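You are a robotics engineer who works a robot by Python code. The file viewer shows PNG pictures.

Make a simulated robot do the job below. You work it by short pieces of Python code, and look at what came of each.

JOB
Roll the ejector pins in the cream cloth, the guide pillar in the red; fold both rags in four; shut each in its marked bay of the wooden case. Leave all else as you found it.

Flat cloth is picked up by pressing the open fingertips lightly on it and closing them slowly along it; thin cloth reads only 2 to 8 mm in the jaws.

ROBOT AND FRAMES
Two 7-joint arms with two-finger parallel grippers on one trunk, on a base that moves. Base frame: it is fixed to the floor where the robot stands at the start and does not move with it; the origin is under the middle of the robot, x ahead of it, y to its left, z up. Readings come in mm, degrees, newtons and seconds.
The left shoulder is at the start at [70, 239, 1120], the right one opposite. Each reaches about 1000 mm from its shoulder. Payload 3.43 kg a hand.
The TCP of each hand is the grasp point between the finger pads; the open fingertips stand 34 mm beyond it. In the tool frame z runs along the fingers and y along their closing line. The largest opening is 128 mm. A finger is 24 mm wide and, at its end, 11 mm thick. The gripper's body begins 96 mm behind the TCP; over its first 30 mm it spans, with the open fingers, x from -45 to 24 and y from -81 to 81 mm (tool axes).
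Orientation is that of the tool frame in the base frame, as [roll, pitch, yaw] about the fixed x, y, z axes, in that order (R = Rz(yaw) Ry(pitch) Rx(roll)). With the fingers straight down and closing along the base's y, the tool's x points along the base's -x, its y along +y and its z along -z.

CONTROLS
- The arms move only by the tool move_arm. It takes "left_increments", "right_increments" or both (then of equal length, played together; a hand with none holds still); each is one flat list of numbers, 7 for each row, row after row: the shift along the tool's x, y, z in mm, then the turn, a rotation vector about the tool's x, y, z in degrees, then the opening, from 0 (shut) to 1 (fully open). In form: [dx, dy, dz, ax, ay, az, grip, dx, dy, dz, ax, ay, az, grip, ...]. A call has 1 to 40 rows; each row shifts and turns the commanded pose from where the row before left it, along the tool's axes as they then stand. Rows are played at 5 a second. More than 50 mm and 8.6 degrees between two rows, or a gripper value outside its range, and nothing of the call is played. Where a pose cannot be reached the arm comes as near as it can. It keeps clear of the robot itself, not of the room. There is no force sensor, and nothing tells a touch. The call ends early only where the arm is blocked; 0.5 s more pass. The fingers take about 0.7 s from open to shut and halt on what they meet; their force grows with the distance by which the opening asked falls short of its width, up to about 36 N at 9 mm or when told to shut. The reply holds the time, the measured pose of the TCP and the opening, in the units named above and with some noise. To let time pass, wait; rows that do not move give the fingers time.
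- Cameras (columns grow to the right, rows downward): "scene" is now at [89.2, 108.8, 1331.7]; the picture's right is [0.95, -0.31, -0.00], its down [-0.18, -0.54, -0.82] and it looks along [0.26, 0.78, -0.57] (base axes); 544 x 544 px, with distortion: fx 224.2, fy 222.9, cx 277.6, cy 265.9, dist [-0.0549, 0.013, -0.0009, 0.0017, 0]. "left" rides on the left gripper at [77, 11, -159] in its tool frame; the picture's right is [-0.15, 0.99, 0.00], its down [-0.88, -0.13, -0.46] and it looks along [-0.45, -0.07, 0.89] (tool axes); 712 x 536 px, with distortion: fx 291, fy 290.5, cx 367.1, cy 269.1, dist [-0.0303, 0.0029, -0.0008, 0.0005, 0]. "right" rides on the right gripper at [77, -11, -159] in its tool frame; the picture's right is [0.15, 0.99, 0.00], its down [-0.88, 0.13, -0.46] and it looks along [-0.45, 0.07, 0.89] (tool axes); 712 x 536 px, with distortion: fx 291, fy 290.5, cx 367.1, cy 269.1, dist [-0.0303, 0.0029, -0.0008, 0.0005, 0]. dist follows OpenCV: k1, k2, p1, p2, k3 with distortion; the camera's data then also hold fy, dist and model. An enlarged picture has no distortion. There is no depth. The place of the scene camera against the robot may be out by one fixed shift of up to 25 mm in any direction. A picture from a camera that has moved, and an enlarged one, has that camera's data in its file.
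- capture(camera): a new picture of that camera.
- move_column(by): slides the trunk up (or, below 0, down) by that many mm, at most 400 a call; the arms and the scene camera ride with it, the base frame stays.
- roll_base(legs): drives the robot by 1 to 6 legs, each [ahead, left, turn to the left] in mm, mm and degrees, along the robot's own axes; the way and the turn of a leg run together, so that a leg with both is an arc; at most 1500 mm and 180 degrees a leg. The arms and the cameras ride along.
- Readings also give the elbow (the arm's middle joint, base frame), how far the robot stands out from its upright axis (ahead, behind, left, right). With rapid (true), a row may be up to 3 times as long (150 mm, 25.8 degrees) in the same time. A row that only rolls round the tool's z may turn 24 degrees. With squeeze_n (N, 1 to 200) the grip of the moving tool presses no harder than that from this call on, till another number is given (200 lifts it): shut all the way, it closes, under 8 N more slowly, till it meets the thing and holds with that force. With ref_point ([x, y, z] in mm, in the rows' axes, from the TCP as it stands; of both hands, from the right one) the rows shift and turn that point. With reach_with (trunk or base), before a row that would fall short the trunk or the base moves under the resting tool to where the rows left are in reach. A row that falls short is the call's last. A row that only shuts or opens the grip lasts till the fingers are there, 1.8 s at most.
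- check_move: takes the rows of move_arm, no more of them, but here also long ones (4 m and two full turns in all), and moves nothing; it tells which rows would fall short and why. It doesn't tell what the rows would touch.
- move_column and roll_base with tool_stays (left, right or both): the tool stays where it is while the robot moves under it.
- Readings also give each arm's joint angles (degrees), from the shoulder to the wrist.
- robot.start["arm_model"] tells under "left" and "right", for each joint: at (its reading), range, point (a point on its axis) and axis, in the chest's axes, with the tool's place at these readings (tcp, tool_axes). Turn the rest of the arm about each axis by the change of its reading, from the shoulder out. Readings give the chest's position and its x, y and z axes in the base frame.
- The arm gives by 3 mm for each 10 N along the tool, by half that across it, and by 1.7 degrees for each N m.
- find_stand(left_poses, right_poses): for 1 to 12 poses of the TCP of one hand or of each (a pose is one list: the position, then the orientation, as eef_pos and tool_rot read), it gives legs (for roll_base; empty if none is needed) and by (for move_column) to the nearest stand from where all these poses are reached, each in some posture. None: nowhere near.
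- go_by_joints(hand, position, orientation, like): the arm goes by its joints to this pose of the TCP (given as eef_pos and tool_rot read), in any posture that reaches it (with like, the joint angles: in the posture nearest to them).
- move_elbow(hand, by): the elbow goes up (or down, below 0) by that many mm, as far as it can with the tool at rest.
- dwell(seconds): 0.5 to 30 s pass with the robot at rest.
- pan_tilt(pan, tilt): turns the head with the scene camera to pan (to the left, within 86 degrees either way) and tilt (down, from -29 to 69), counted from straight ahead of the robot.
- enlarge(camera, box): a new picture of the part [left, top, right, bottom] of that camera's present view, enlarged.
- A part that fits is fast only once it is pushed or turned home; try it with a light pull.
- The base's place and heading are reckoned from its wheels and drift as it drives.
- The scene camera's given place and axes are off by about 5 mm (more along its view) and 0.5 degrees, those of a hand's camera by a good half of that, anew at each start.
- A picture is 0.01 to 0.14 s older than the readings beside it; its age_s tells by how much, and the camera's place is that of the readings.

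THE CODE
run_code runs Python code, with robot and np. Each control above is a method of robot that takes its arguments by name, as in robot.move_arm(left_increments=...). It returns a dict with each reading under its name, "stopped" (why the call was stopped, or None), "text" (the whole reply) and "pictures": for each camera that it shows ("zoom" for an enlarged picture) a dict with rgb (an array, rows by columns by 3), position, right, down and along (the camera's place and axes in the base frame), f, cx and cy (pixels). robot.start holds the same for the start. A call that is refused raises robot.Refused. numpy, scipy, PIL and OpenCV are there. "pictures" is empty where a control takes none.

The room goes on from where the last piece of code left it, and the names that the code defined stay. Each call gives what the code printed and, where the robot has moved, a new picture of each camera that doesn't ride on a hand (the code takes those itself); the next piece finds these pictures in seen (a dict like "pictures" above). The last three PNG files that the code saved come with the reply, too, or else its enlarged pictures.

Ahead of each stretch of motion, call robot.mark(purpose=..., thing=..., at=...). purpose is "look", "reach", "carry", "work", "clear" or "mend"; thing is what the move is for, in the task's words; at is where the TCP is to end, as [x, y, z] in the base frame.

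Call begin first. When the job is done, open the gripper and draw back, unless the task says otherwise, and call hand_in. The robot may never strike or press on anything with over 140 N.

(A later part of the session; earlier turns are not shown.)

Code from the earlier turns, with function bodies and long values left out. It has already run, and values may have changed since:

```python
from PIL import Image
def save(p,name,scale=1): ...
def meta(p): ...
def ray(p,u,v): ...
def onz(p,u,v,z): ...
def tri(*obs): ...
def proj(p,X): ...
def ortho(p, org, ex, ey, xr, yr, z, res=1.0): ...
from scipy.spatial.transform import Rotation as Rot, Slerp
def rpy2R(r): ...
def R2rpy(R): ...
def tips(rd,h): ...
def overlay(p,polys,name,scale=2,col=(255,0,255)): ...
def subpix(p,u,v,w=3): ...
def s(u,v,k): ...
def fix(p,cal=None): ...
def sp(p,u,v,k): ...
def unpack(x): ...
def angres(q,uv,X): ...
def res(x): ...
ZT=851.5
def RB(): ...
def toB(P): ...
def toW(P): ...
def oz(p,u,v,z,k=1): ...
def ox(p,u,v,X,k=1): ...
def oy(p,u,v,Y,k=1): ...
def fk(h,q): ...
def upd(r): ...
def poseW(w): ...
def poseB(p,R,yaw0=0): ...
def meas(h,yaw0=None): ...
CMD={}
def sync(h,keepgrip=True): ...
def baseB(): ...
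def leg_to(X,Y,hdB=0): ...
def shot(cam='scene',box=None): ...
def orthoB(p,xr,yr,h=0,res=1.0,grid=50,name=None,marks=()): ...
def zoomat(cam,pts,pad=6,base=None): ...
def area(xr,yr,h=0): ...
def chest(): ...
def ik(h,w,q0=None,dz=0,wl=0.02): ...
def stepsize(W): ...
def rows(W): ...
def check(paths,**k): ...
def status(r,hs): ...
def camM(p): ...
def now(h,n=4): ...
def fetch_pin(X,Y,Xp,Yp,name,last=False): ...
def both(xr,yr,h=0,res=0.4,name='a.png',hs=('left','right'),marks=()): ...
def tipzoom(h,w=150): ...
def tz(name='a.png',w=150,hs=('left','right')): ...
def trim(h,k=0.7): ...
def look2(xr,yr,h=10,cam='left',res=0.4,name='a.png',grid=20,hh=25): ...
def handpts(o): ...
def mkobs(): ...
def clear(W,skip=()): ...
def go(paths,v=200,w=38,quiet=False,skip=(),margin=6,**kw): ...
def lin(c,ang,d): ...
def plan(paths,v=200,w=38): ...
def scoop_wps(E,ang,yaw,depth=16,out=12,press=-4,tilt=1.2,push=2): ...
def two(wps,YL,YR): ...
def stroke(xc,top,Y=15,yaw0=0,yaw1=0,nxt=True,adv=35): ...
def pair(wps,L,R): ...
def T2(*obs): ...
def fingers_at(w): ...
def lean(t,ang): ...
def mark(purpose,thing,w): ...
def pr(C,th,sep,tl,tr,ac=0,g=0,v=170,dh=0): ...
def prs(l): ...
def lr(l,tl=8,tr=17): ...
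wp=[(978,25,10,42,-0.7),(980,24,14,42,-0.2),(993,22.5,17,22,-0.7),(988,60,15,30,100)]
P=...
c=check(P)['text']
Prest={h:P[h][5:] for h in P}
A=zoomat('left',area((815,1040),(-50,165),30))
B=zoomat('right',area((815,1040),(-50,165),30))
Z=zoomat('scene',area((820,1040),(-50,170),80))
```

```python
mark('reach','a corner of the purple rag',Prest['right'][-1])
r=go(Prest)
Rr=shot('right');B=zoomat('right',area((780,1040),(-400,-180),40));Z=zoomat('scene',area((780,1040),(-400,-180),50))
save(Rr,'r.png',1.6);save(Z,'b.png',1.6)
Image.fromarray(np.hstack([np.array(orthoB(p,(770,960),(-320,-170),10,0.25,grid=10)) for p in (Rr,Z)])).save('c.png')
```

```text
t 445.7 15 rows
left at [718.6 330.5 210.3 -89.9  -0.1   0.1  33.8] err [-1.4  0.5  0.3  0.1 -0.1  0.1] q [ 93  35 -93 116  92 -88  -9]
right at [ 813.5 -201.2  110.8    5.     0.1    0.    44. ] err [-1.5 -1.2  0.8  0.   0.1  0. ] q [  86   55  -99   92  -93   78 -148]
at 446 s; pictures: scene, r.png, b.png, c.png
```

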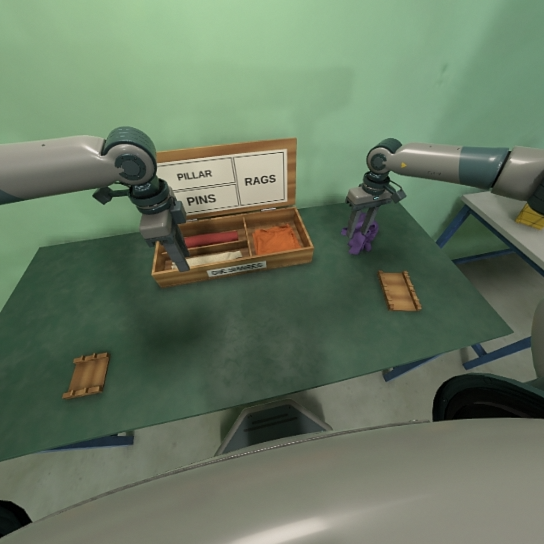

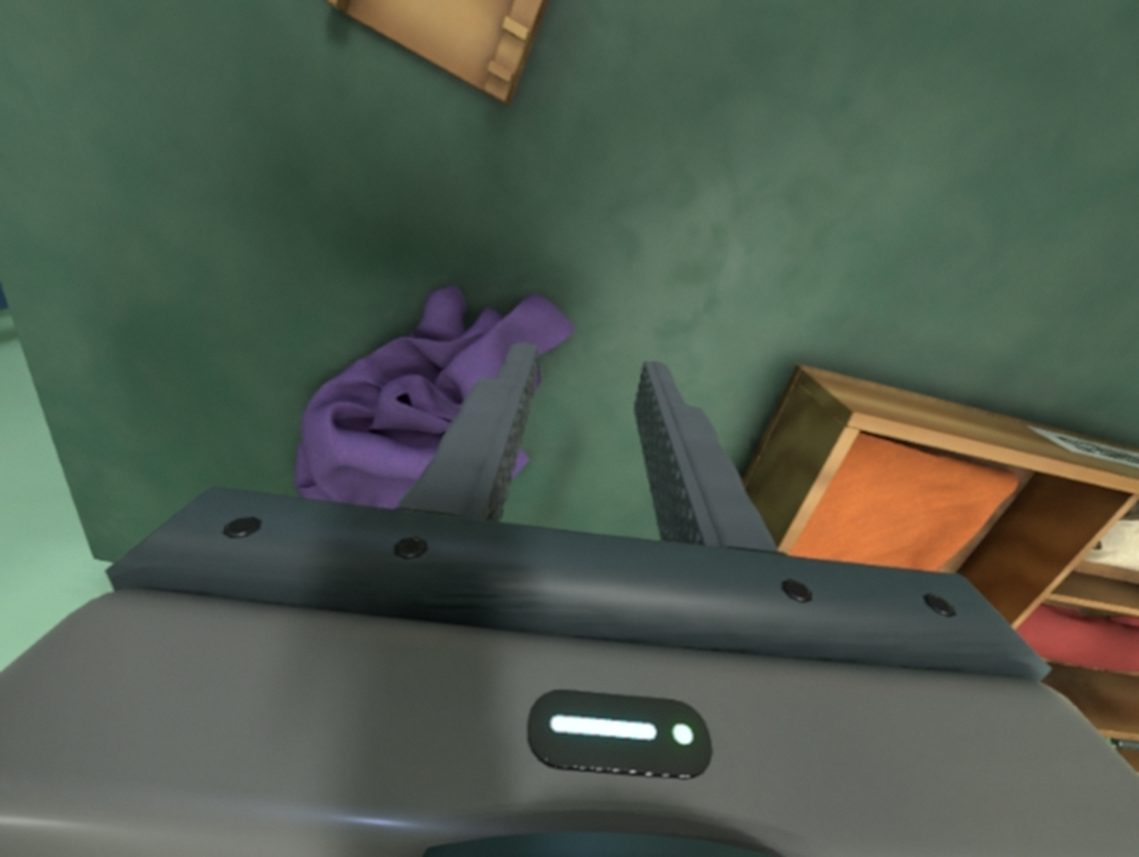

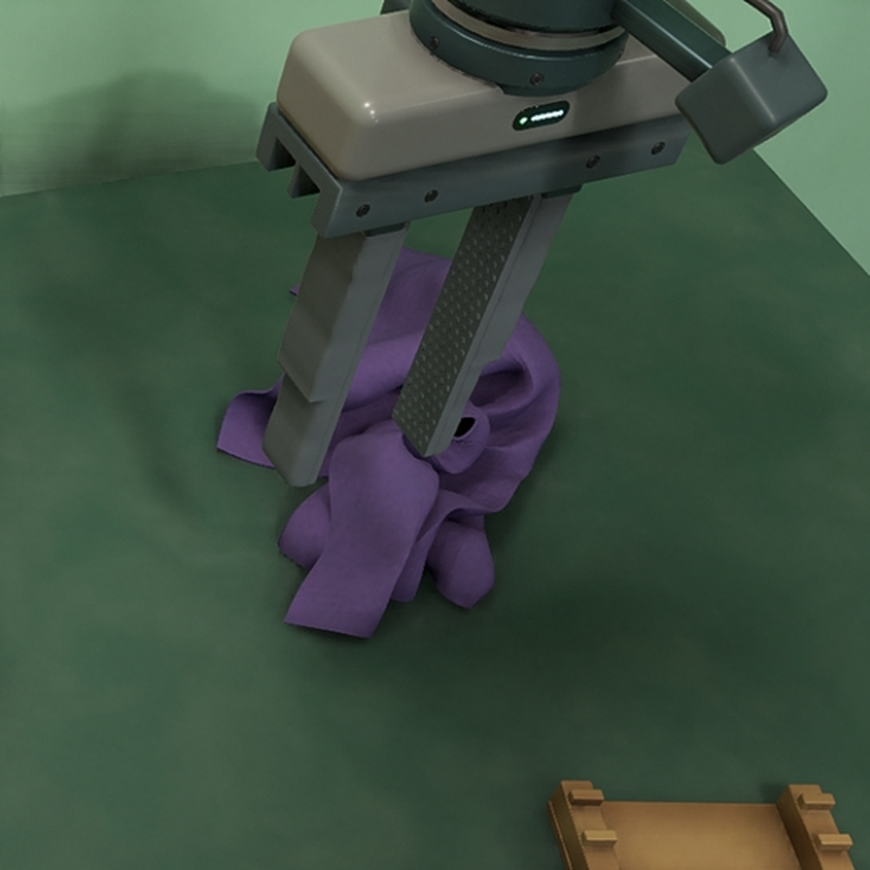

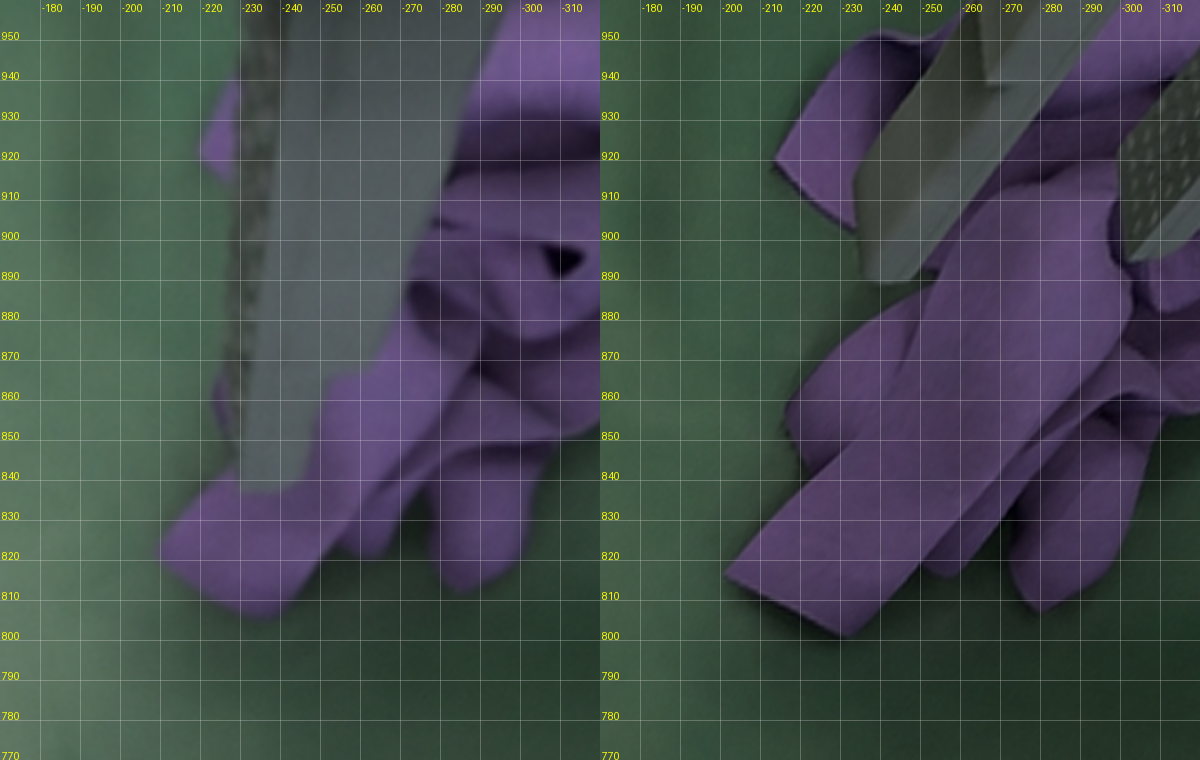

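```python
B=zoomat('right',area((795,870),(-270,-195),20));Z=zoomat('scene',area((795,870),(-270,-195),20))
Image.fromarray(np.hstack([B['rgb'][:539],Z['rgb'][:539]])).save('a.png')
Image.fromarray(np.hstack([np.array(orthoB(p,(790,880),(-280,-190),1,0.15,grid=10)) for p in (B,Z)])).save('c.png')
```

```text
at 446 s; pictures: a.png, c.png
```

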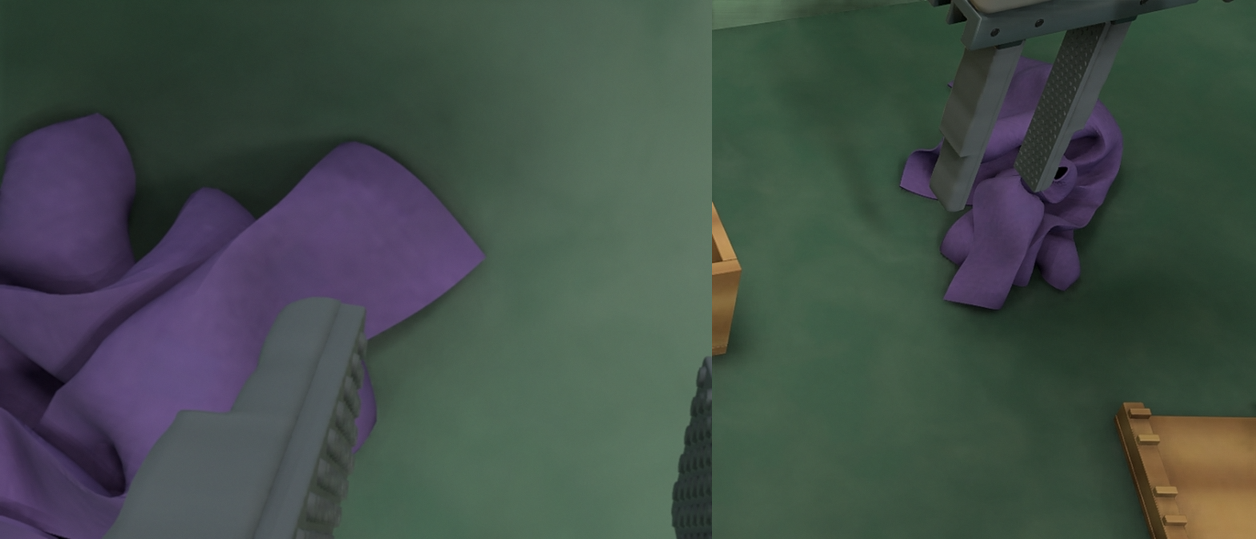

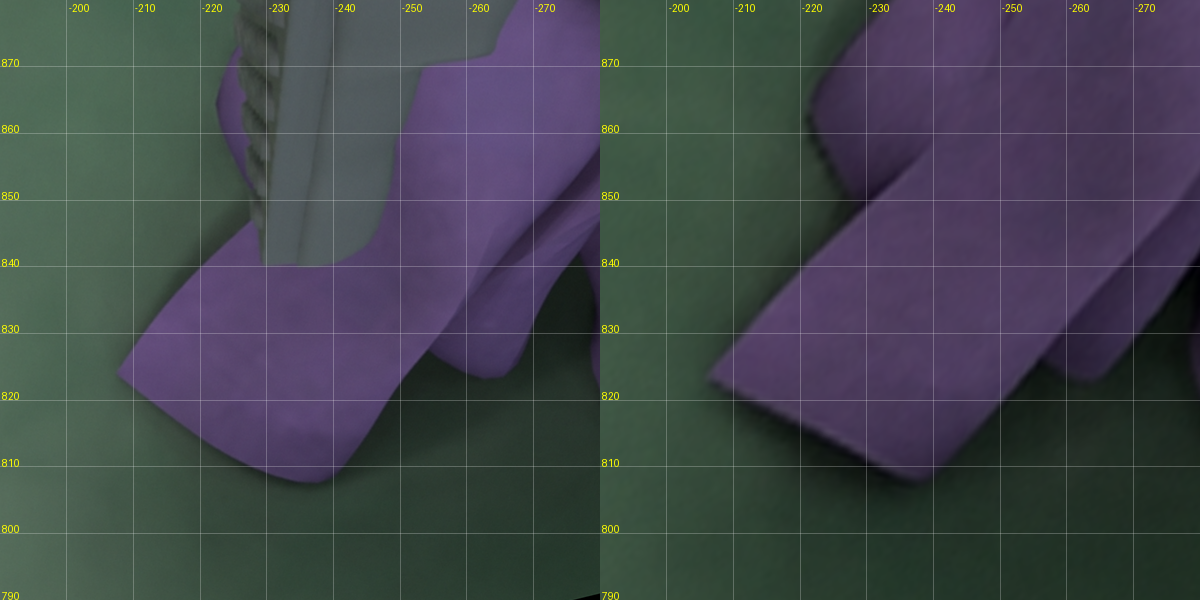

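```python
d,s_=scoop_wps((832.5,-213.5),53,-37,depth=15,out=12,press=-4.5,tilt=1.6)
e=s_[-1]
Pr=[(d[0][0],d[0][1],45,-35,d[0][4],d[0][5],28,150)]+d+s_+[(e[0],e[1],30,-37,0,0,0,70)]
mark('reach','a corner of the purple rag',d[-1]);trim('right')
r=go({'right':Pr})
A=tipzoom('right',130);Z=zoomat('scene',area((795,900),(-290,-195),40))
Image.fromarray(np.hstack([A['rgb'][:530],Z['rgb'][:530]])).save('a.png')
```

```text
t 451.4 24 rows
right at [ 824.9 -222.8   28.8  -36.8   -0.4    0.1    1.7] err [-0.4  0.3 -1.2  0.2 -0.4  0.1] q [  79   53 -100   83  -95   71 -111]
at 451 s; pictures: scene, a.png
```

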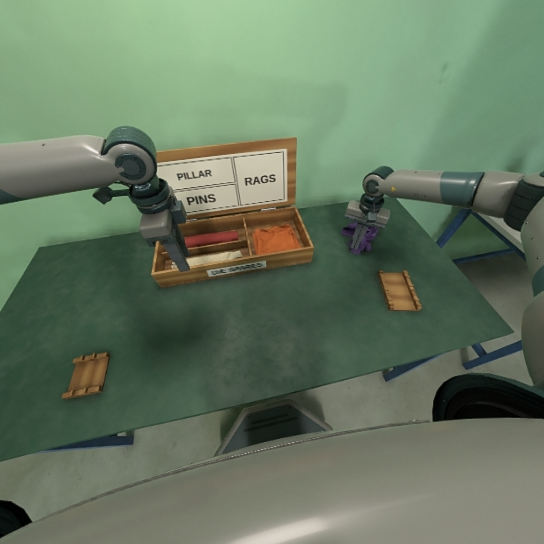

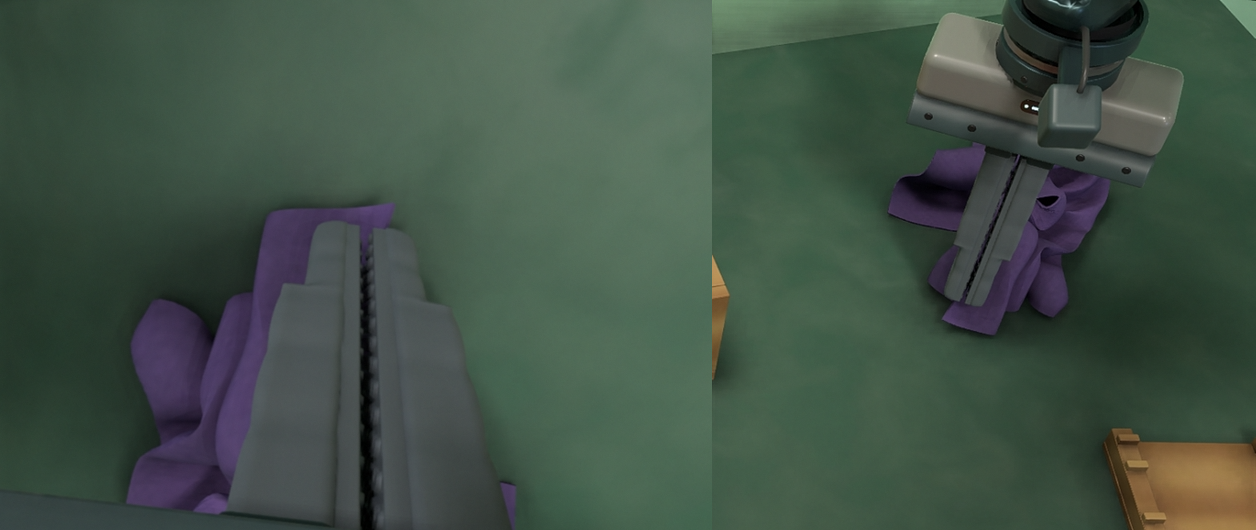

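```python
A=tipzoom('right',60);Z=zoomat('scene',area((810,840),(-240,-205),40));Lf=shot('left')
print(A['rgb'].shape)
Image.fromarray(np.hstack([A['rgb'][:530],Z['rgb'][:530]])).save('a.png')
Image.fromarray(np.hstack([np.array(orthoB(p,(790,880),(-280,-190),1,0.15,grid=10)) for p in (tipzoom('right',130),Z)])).save('c.png')
rr=robot.capture(camera='right');print(rr['text'][:600])
```

```text
(539, 712, 3)
taken
at 451 s; pictures: a.png, c.png
```

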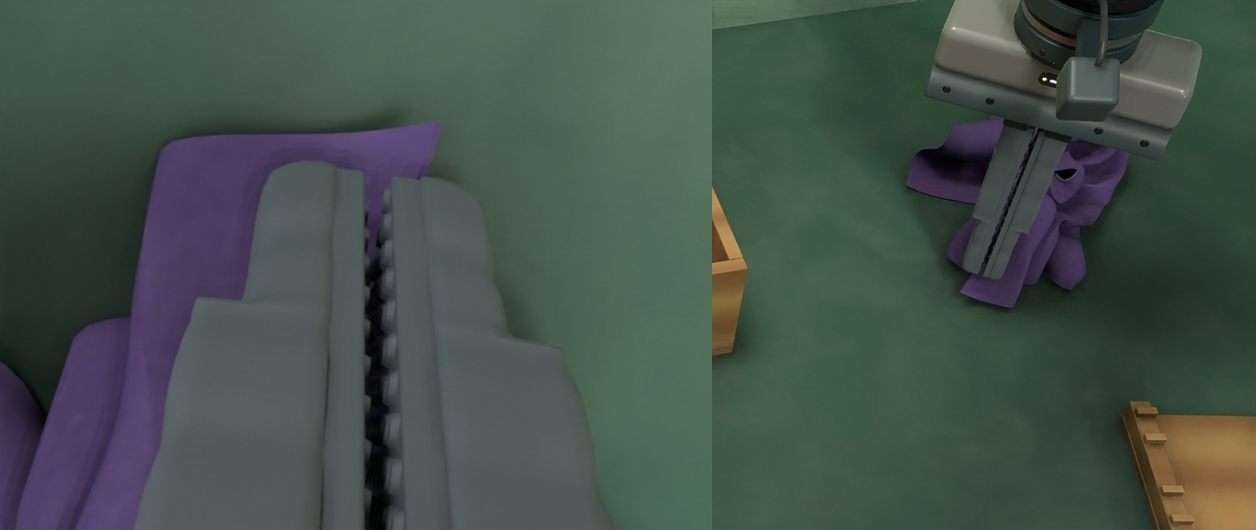

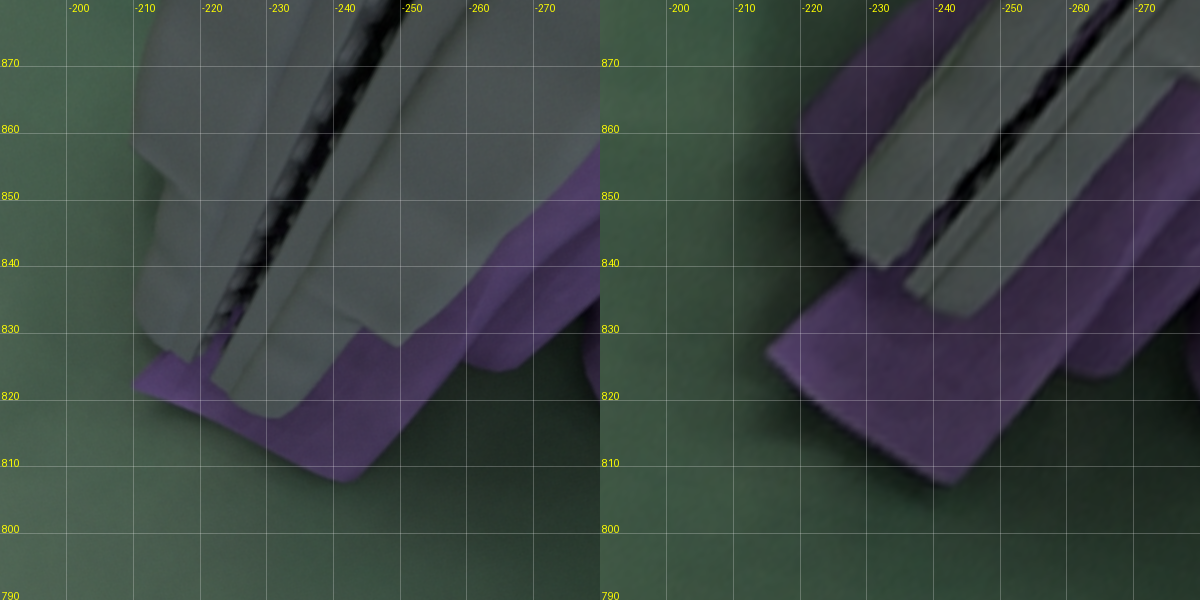

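```python
print(CMD['right'])
sv=CMD['right'].copy();CMD['right']=np.array([813.5,-201.2,110.8,5,0,0,44.]);W=plan({'right':Pr})['right'];CMD['right']=sv
print(np.round(W[:,[0,1,2,6]],1).tolist());print(r['text'])
```

```text
[ 825.3 -223.1   30.   -37.     0.     0.     0. ]
[[813.5, -201.2, 110.8, 44.0], [814.5, -201.9, 108.8, 44.0], [817.1, -203.9, 103.1, 44.0], [820.6, -206.5, 94.5, 38.2], [824.5, -209.4, 83.7, 35.0], [828.0, -212.0, 71.4, 35.0], [830.6, -214.0, 58.3, 27.0], [831.6, -214.7, 45.0, 27.0], [831.6, -214.7, 25.6, 27.0], [831.6, -214.7, 9.0, 27.0], [831.6, -214.7, 2.2, 27.0], [831.6, -214.7, -2.7, 27.0], [831.6, -214.7, -4.5, 27.0], [831.3, -215.2, -4.5, 27.0], [830.4, -216.3, -4.5, 21.9], [829.4, -217.6, -4.5, 17.5], [828.4, -218.9, -4.5, 13.5], [827.5, -220.1, -4.5, 9.5], [826.5, -221.5, -4.5, 5.1], [825.6, -222.6, -4.5, 0.0], [825.3, -223.1, -4.5, 0.0], [825.3, -223.1, -4.1, 0.0], [825.3, -223.1, -3.0, 0.0], [825.3, -223.1, 13.9, 0.0], [825.3, -223.1, 30.0, 0.0]]
t: 451.4
left_eef_pos: [586.4, 531.5, 1095.4]
left_tool_rot: [-179.9, -0.1, 107.6]
left_opening: 33.8
left_joint angles: [93.1, 35.2, -92.9, 116.3, 91.6, -87.8, -8.5]
left_elbow: [401.0, 816.9, 1344.6]
right_eef_pos: [854.0, 35.6, 914.3]
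right_tool_rot: [-179.8, -0.4, 160.7]
right_opening: 1.7
right_joint angles: [78.9, 52.8, -99.7, 83.4, -94.8, 70.9, -111.4]
right_elbow: [619.6, -183.0, 1265.2]
right joints allow a turn about the tool's z of: [280.0, -60.0]
trunk travel left (down, up): [-806.0, 134.0]
robot x, y, heading: [119.6, 253.4, 17.4]
stands out: [697.0, 299.0, 527.0, 639.0]
chest position: [125.7, 249.8, 1325.6]
chest axes: [[0.9549, 0.2969, -0.0044], [-0.2969, 0.9549, 0.0009], [0.0044, 0.0004, 1.0]]
head pan, tilt: [-12.0, 52.0]
at 451 s; pictures: none, as the robot has not moved
```

```python
mark('carry','purple rag by a corner',(822,-215,75,-45,0,0))
r=go({'right':[(822,-215,75,-45,0,0,0,70)]})
A=tipzoom('right',110);Z=zoomat('scene',area((795,900),(-290,-195),90))
Image.fromarray(np.hstack([A['rgb'][:530],Z['rgb'][:530]])).save('a.png')
```

```text
t 452.6 3 rows
right at [ 822.9 -214.6   74.   -44.9   -0.     0.1    1.7] err [ 0.9  0.4 -1.   0.1 -0.   0.1] q [  82   54  -98   88  -94   75 -101]
at 453 s; pictures: scene, a.png
```

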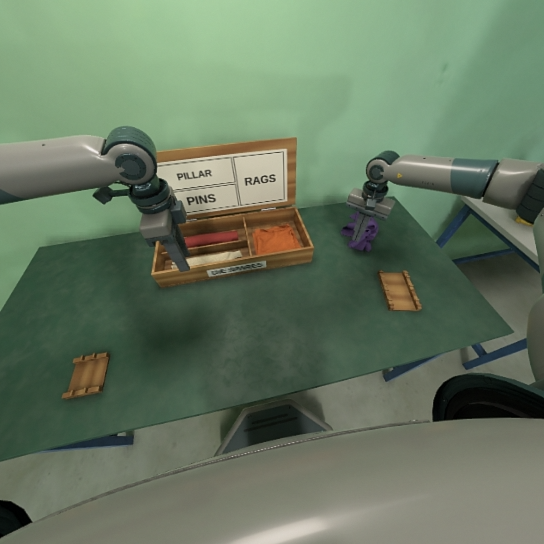

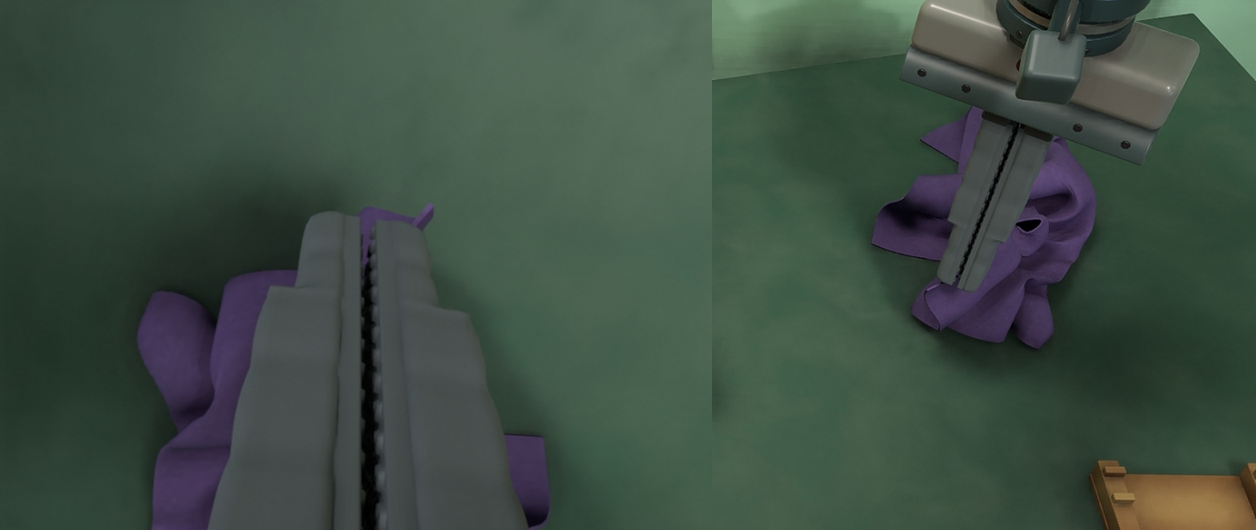

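```python
P={'right':[(830,-220,200,-55,5,0,0,170),(820,-200,370,-70,15,3,0,200),(760,-100,450,-85,22,10,0,200),(700,60,450,-90,20,15,0,180)]}
c=check(P)['text'];print(c[:700])
if 'every row' in c:
    mark('carry','purple rag by a corner',P['right'][-1])
    r=go(P)
    Z=zoomat('scene',[[700,-40,0],[700,160,0],[700,0,470],[700,120,470]]);save(Z,'b.png',1.9)
    Image.fromarray(np.hstack([shot('left')['rgb'],shot('right')['rgb']])).save('a.png')
```

```text
17 rows: every row is in reach
every row is in reach
t 456.6 17 rows
right at [699.3  60.4 449.  -89.9  19.6  14.8   0.7] err [-0.7  0.4 -1.   0.1 -0.4 -0.2] q [116  47 -81 126 -77  84  -7]
at 458 s; pictures: scene, b.png, a.png
```

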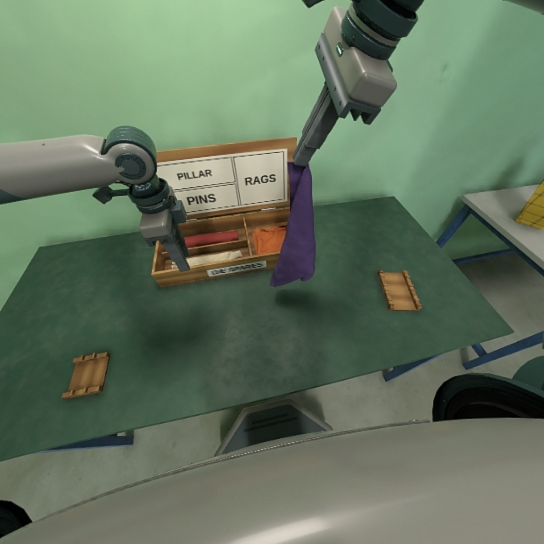

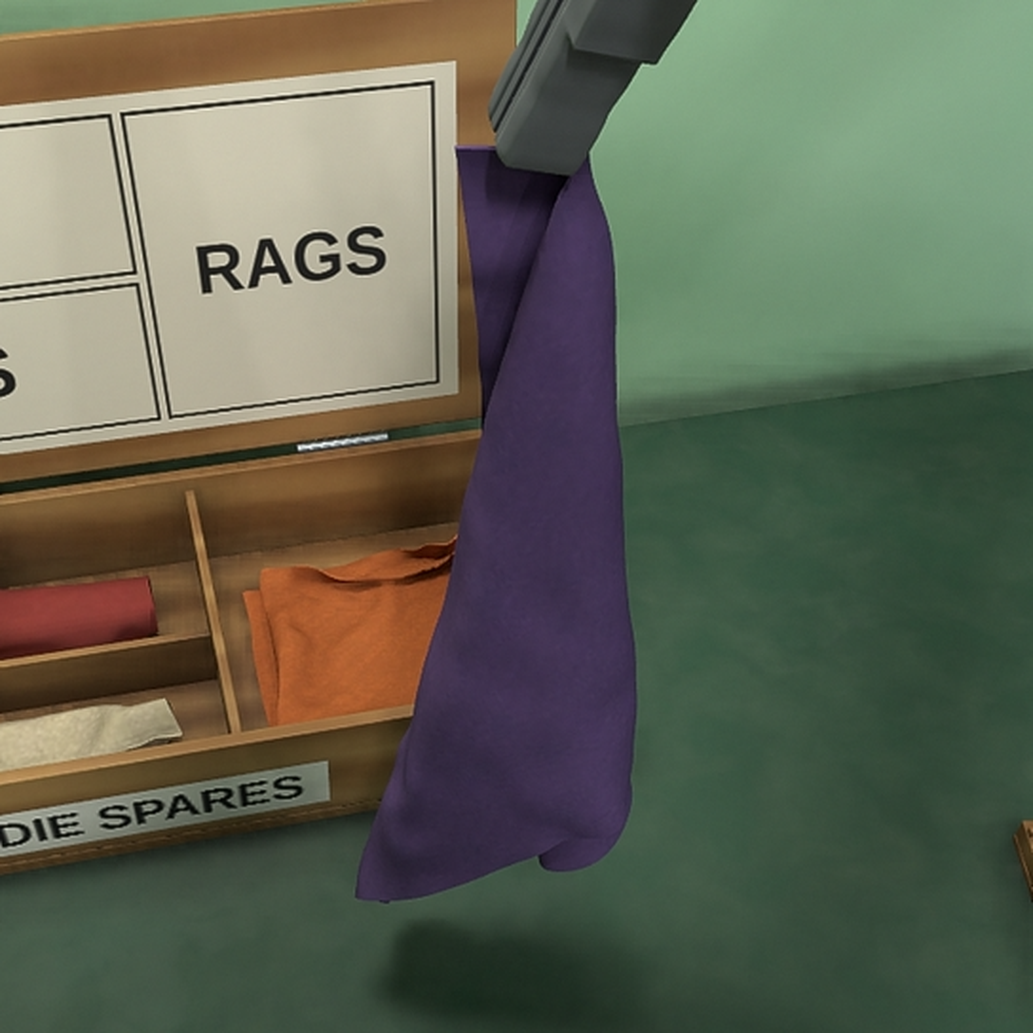

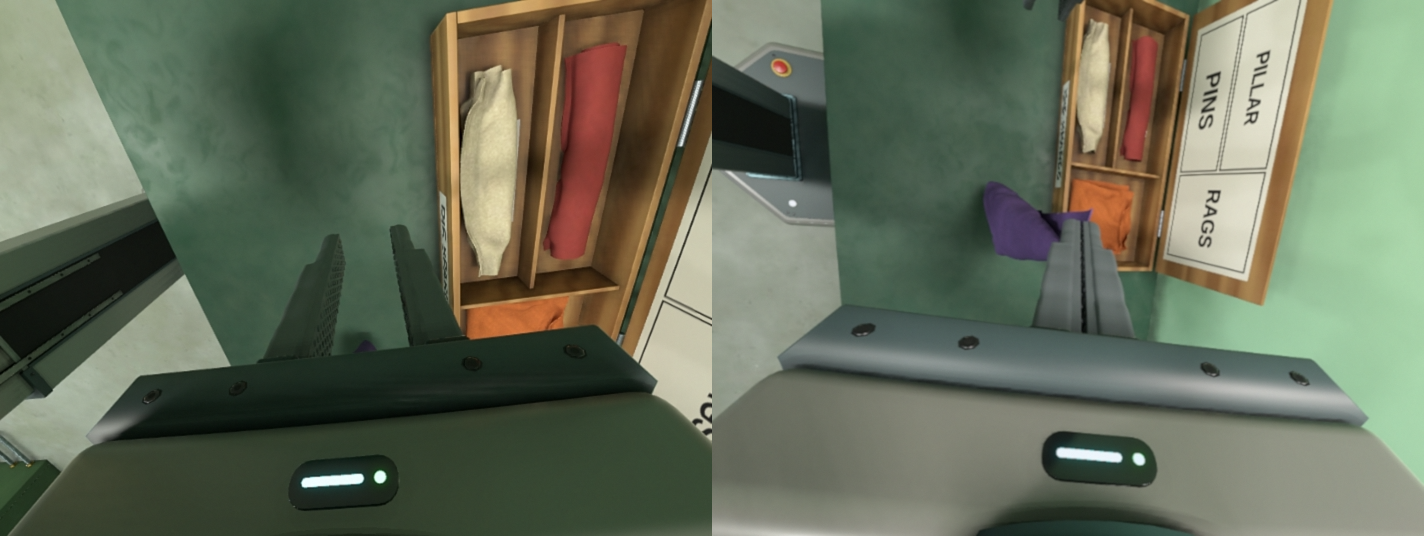

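```python
B=shot('right',[240,150,400,270]);Z2=zoomat('scene',[[660,130,100],[660,0,100],[660,130,260]])
Image.fromarray(np.hstack([B['rgb'][:530],Z2['rgb'][:530]])).save('a.png')
Rr=shot('right')
print(T2((Z,358,897,1.9),(Rr,991-712,181,1)),T2((Z,358,897,1.9),(Rr,984-712,192,1)))
```

```text
(array([673.3, 115. , 116.3]), [8.6, 8.6]) (array([663.4, 106.1, 129.1]), [18.9, 18.9])
at 464 s; pictures: a.png
```

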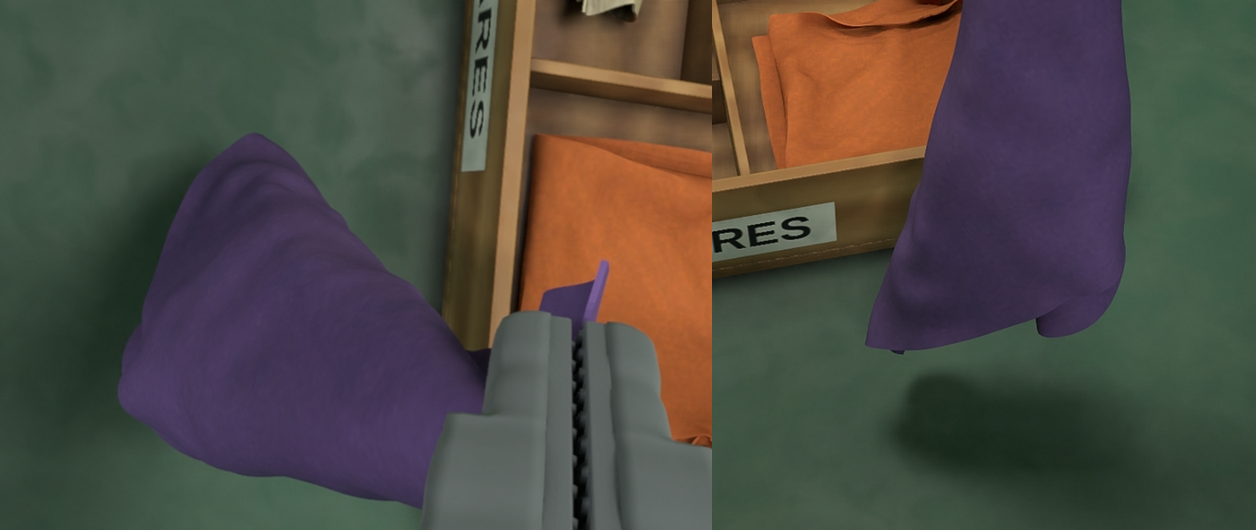

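```python
P={'left':[(735,310,225,-95,-5,-30,34,150),(745,255,235,-100,-12,-58,34,150)]}
def dirpose(p,zdir,xdir):
    """waypoint angles for a tool z direction and rough tool x direction (bench axes)"""
    z=np.array(zdir,float);z/=np.linalg.norm(z);x=np.array(xdir,float);x-=z*(x@z);x/=np.linalg.norm(x)
    R=RB()@np.c_[x,np.cross(z,x),z]
    from scipy.optimize import least_squares
    best=None
    for y0 in (-180,-90,0,90):
        f=lambda q:Rot.from_matrix(poseW((*p,*q))[1].T@R).as_rotvec()
        s0=least_squares(f,[y0,np.degrees(np.arcsin(z[0]))*0.9,np.degrees(np.arcsin(z[1]))*0.9])
        if best is None or s0.cost<best.cost-1e-9: best=s0
    q=best.x;q[0]=(q[0]+270)%360-270
    return (*p,*np.round(q,1))
c=check(P)['text'];print(c[:700])
if 'every row' in c:
    mark('reach','second corner of the purple rag',P['left'][-1])
    r=go(P)
    Lf=shot('left');save(Lf,'l.png',1.6)
    A=zoomat('left',[[650,60,40],[760,60,40],[650,60,300],[760,60,300]]);save(A,'a.png',1.7)
    Z=zoomat('scene',[[700,-40,0],[700,160,0],[700,0,470],[700,120,470]]);save(Z,'b.png',1.5)
```

```text
10 rows: every row is in reach
every row is in reach
t 467.3 10 rows
left at [743.6 255.8 235.3 -99.9 -12.2 -58.   33.8] err [-1.4  0.8  0.3  0.1 -0.2  0. ] q [ 66  46 -71 102 124 -59 -60]
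at 468 s; pictures: scene, l.png, a.png, b.png
```

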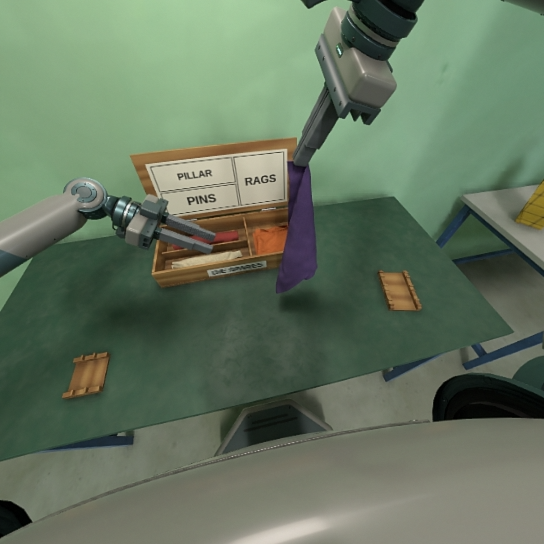

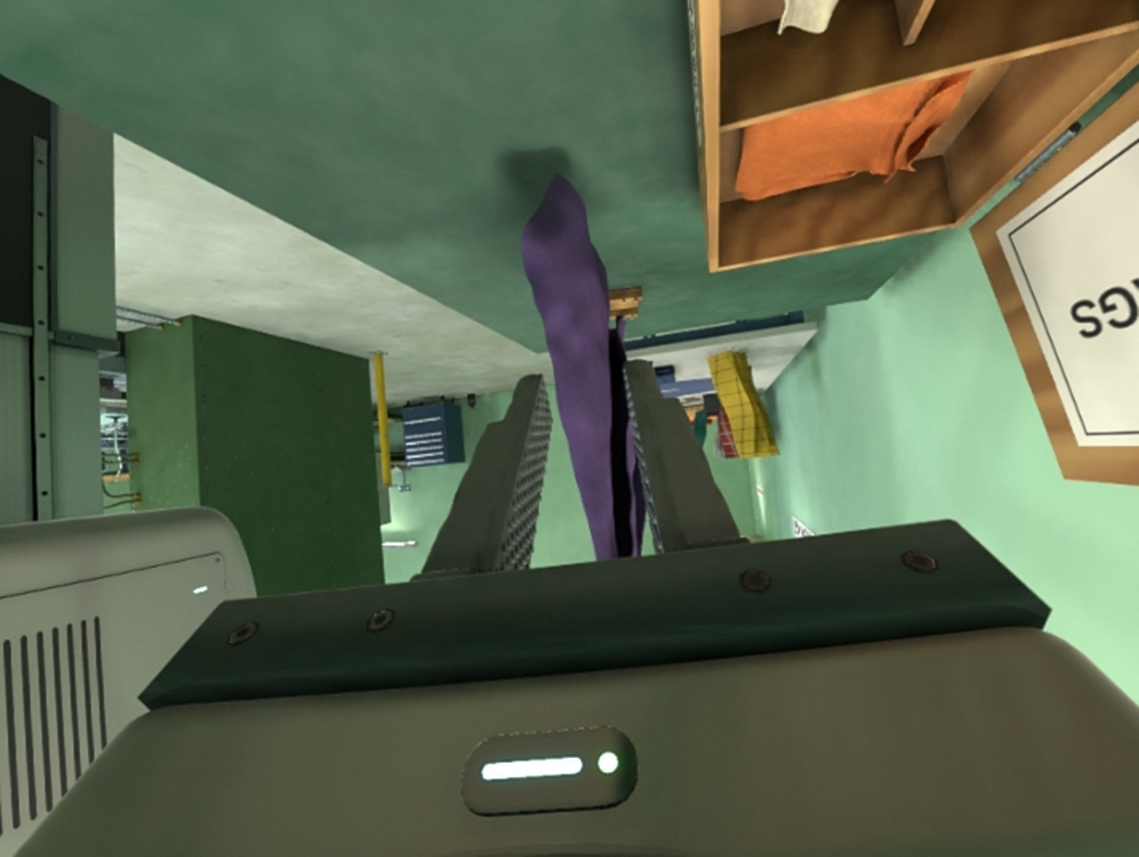

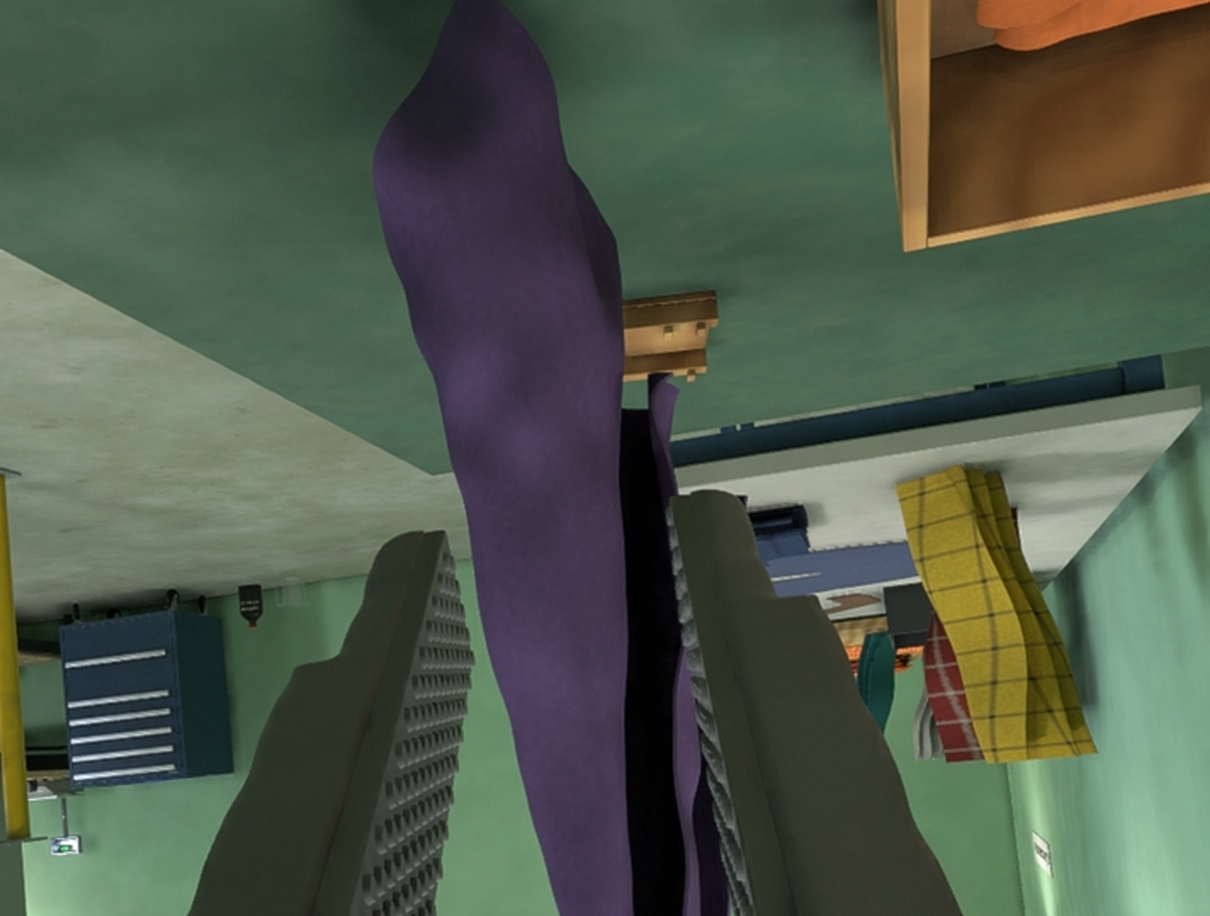

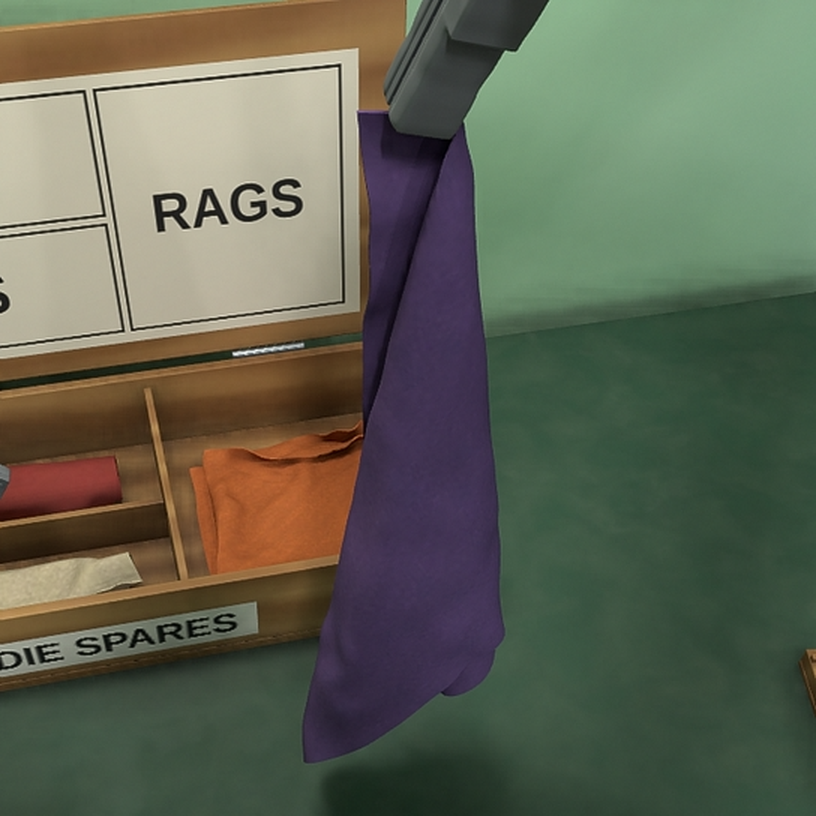

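```python
upd(robot.dwell(seconds=4))
ims=[]
for i in range(4):
    A=shot('left',[330,150,450,240]);ims.append(A['rgb'][:530])
Image.fromarray(np.vstack([np.hstack(ims[:2]),np.hstack(ims[2:])])).save('a.png')
B=shot('right',[270,160,430,280]);Z=zoomat('scene',[[700,-40,0],[700,160,0],[700,0,470],[700,120,470]])
Image.fromarray(np.hstack([B['rgb'][:539],Z['rgb'][:539]])).save('b.png')
```

```text
at 473 s; pictures: scene, a.png, b.png
```

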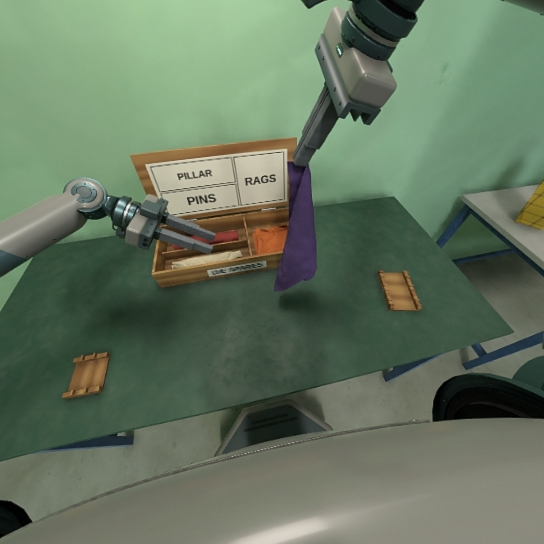

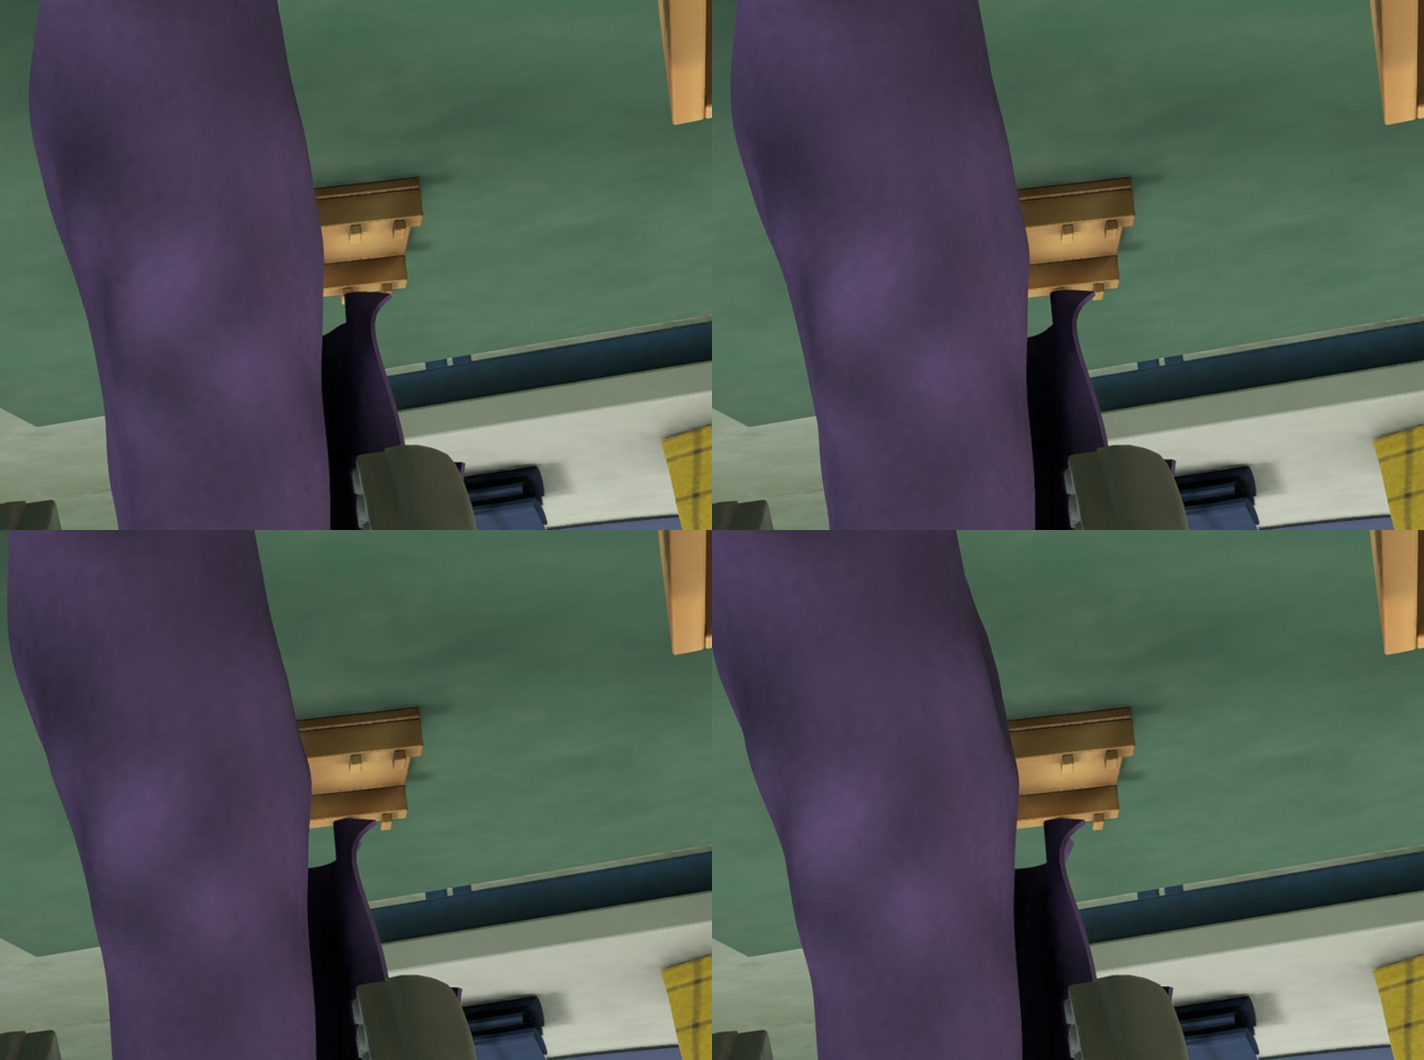

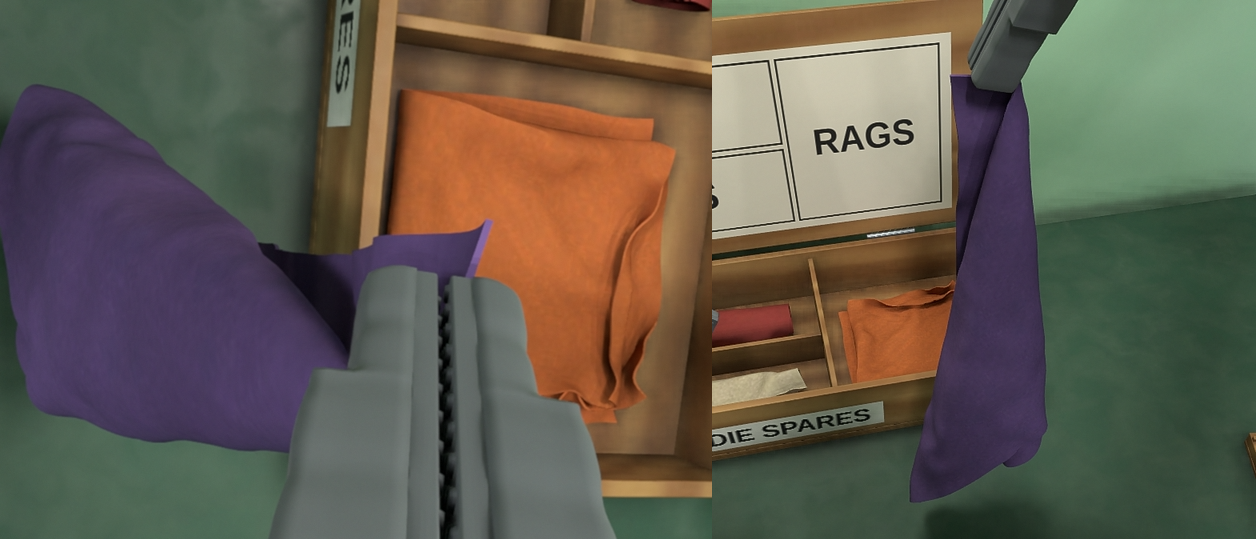

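```python
print('tip',T2((B,490,221,1),(Z,951-712,76,1)))
for Y in (40,50,60,70,80,90):
    q=oy(A,380,292,Y,1);u=proj(fix(B),toW(q))[0];uz=proj(fix(Z),toW(q))[0];print(Y,np.round(q-[0,0,ZT],1),np.round(u),np.round(uz))
for uv in [(380,292),(362,330),(385,445),(338,295),(318,335),(305,400)]: print(uv,np.round(oy(A,*uv,65,1)-[0,0,ZT],1))
print('tail',T2((B,35,86,1),(Z,912-712,500,1)))
```

```text
tip (array([710. ,  81.1, 445.3]), [0.5, 0.5])
40 [735.2  40.  139.8] [210. 297.] [263. 389.]
50 [736.6  50.  142.8] [217. 272.] [252. 388.]
60 [738.1  60.  145.7] [224. 246.] [241. 386.]
70 [739.5  70.  148.7] [231. 220.] [230. 384.]
80 [740.9  80.  151.7] [239. 193.] [219. 383.]
90 [742.4  90.  154.7] [246. 166.] [208. 381.]
(380, 292) [738.8  65.  147.2]
(362, 330) [733.7  65.  155.3]
(385, 445) [736.2  65.  182.5]
(338, 295) [729.   65.  146.2]
(318, 335) [723.4  65.  154.7]
(305, 400) [718.8  65.  169.3]
tail (array([674.3, 112.9,  70.1]), [0.8, 0.8])
at 473 s; pictures: none, as the robot has not moved
```

```python
zd=np.array([-0.40,-0.85,-0.34]);zd/=np.linalg.norm(zd);yd=np.array([0.905,-0.426,0])
E=np.array([735,60.5,161.])+5*yd
wq=lambda s:dirpose(tuple(E+s*zd),zd,(0,0,-1))
print(wq(17))
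P={'left':[wq(-110)+(26,150),wq(-32)+(24,100)]}
c=check({'left':P['left']+[wq(17)+(24,60)]})['text'];print(c[:700]);print({h:{k:round(float(d)) for k,d in clear(W).items() if d<60} for h,W in plan({'left':P['left']+[wq(17)+(24,60)]}).items()})
if 'every row' in c:
    mark('reach','second corner of the purple rag',wq(17))
    r=go(P)
    ims=[tipzoom('left',70)['rgb'][:530] for i in range(2)]
    Image.fromarray(np.hstack(ims)).save('a.png')
    B=shot('right',[270,120,470,280]);Z=zoomat('scene',[[700,0,80],[780,180,100],[700,0,300],[700,120,300]])
    Image.fromarray(np.hstack([B['rgb'][:539],Z['rgb'][:539]])).save('b.png')
```

```text
(np.float64(732.7185307799003), np.float64(43.90625290728825), np.float64(155.2145011629153), np.float64(-115.2), np.float64(-29.8), np.float64(-63.4))
12 rows: every row is in reach
every row is in reach
{'left': {'front': 43}}
t 475.3 8 rows
left at [ 751.6   86.2  170.8 -115.1  -29.7  -63.4   23.9] err [-0.8  0.6 -1.1  0.1  0.1  0. ] q [ 60  21 -70  77 128 -66 -80]
at 477 s; pictures: scene, a.png, b.png
```

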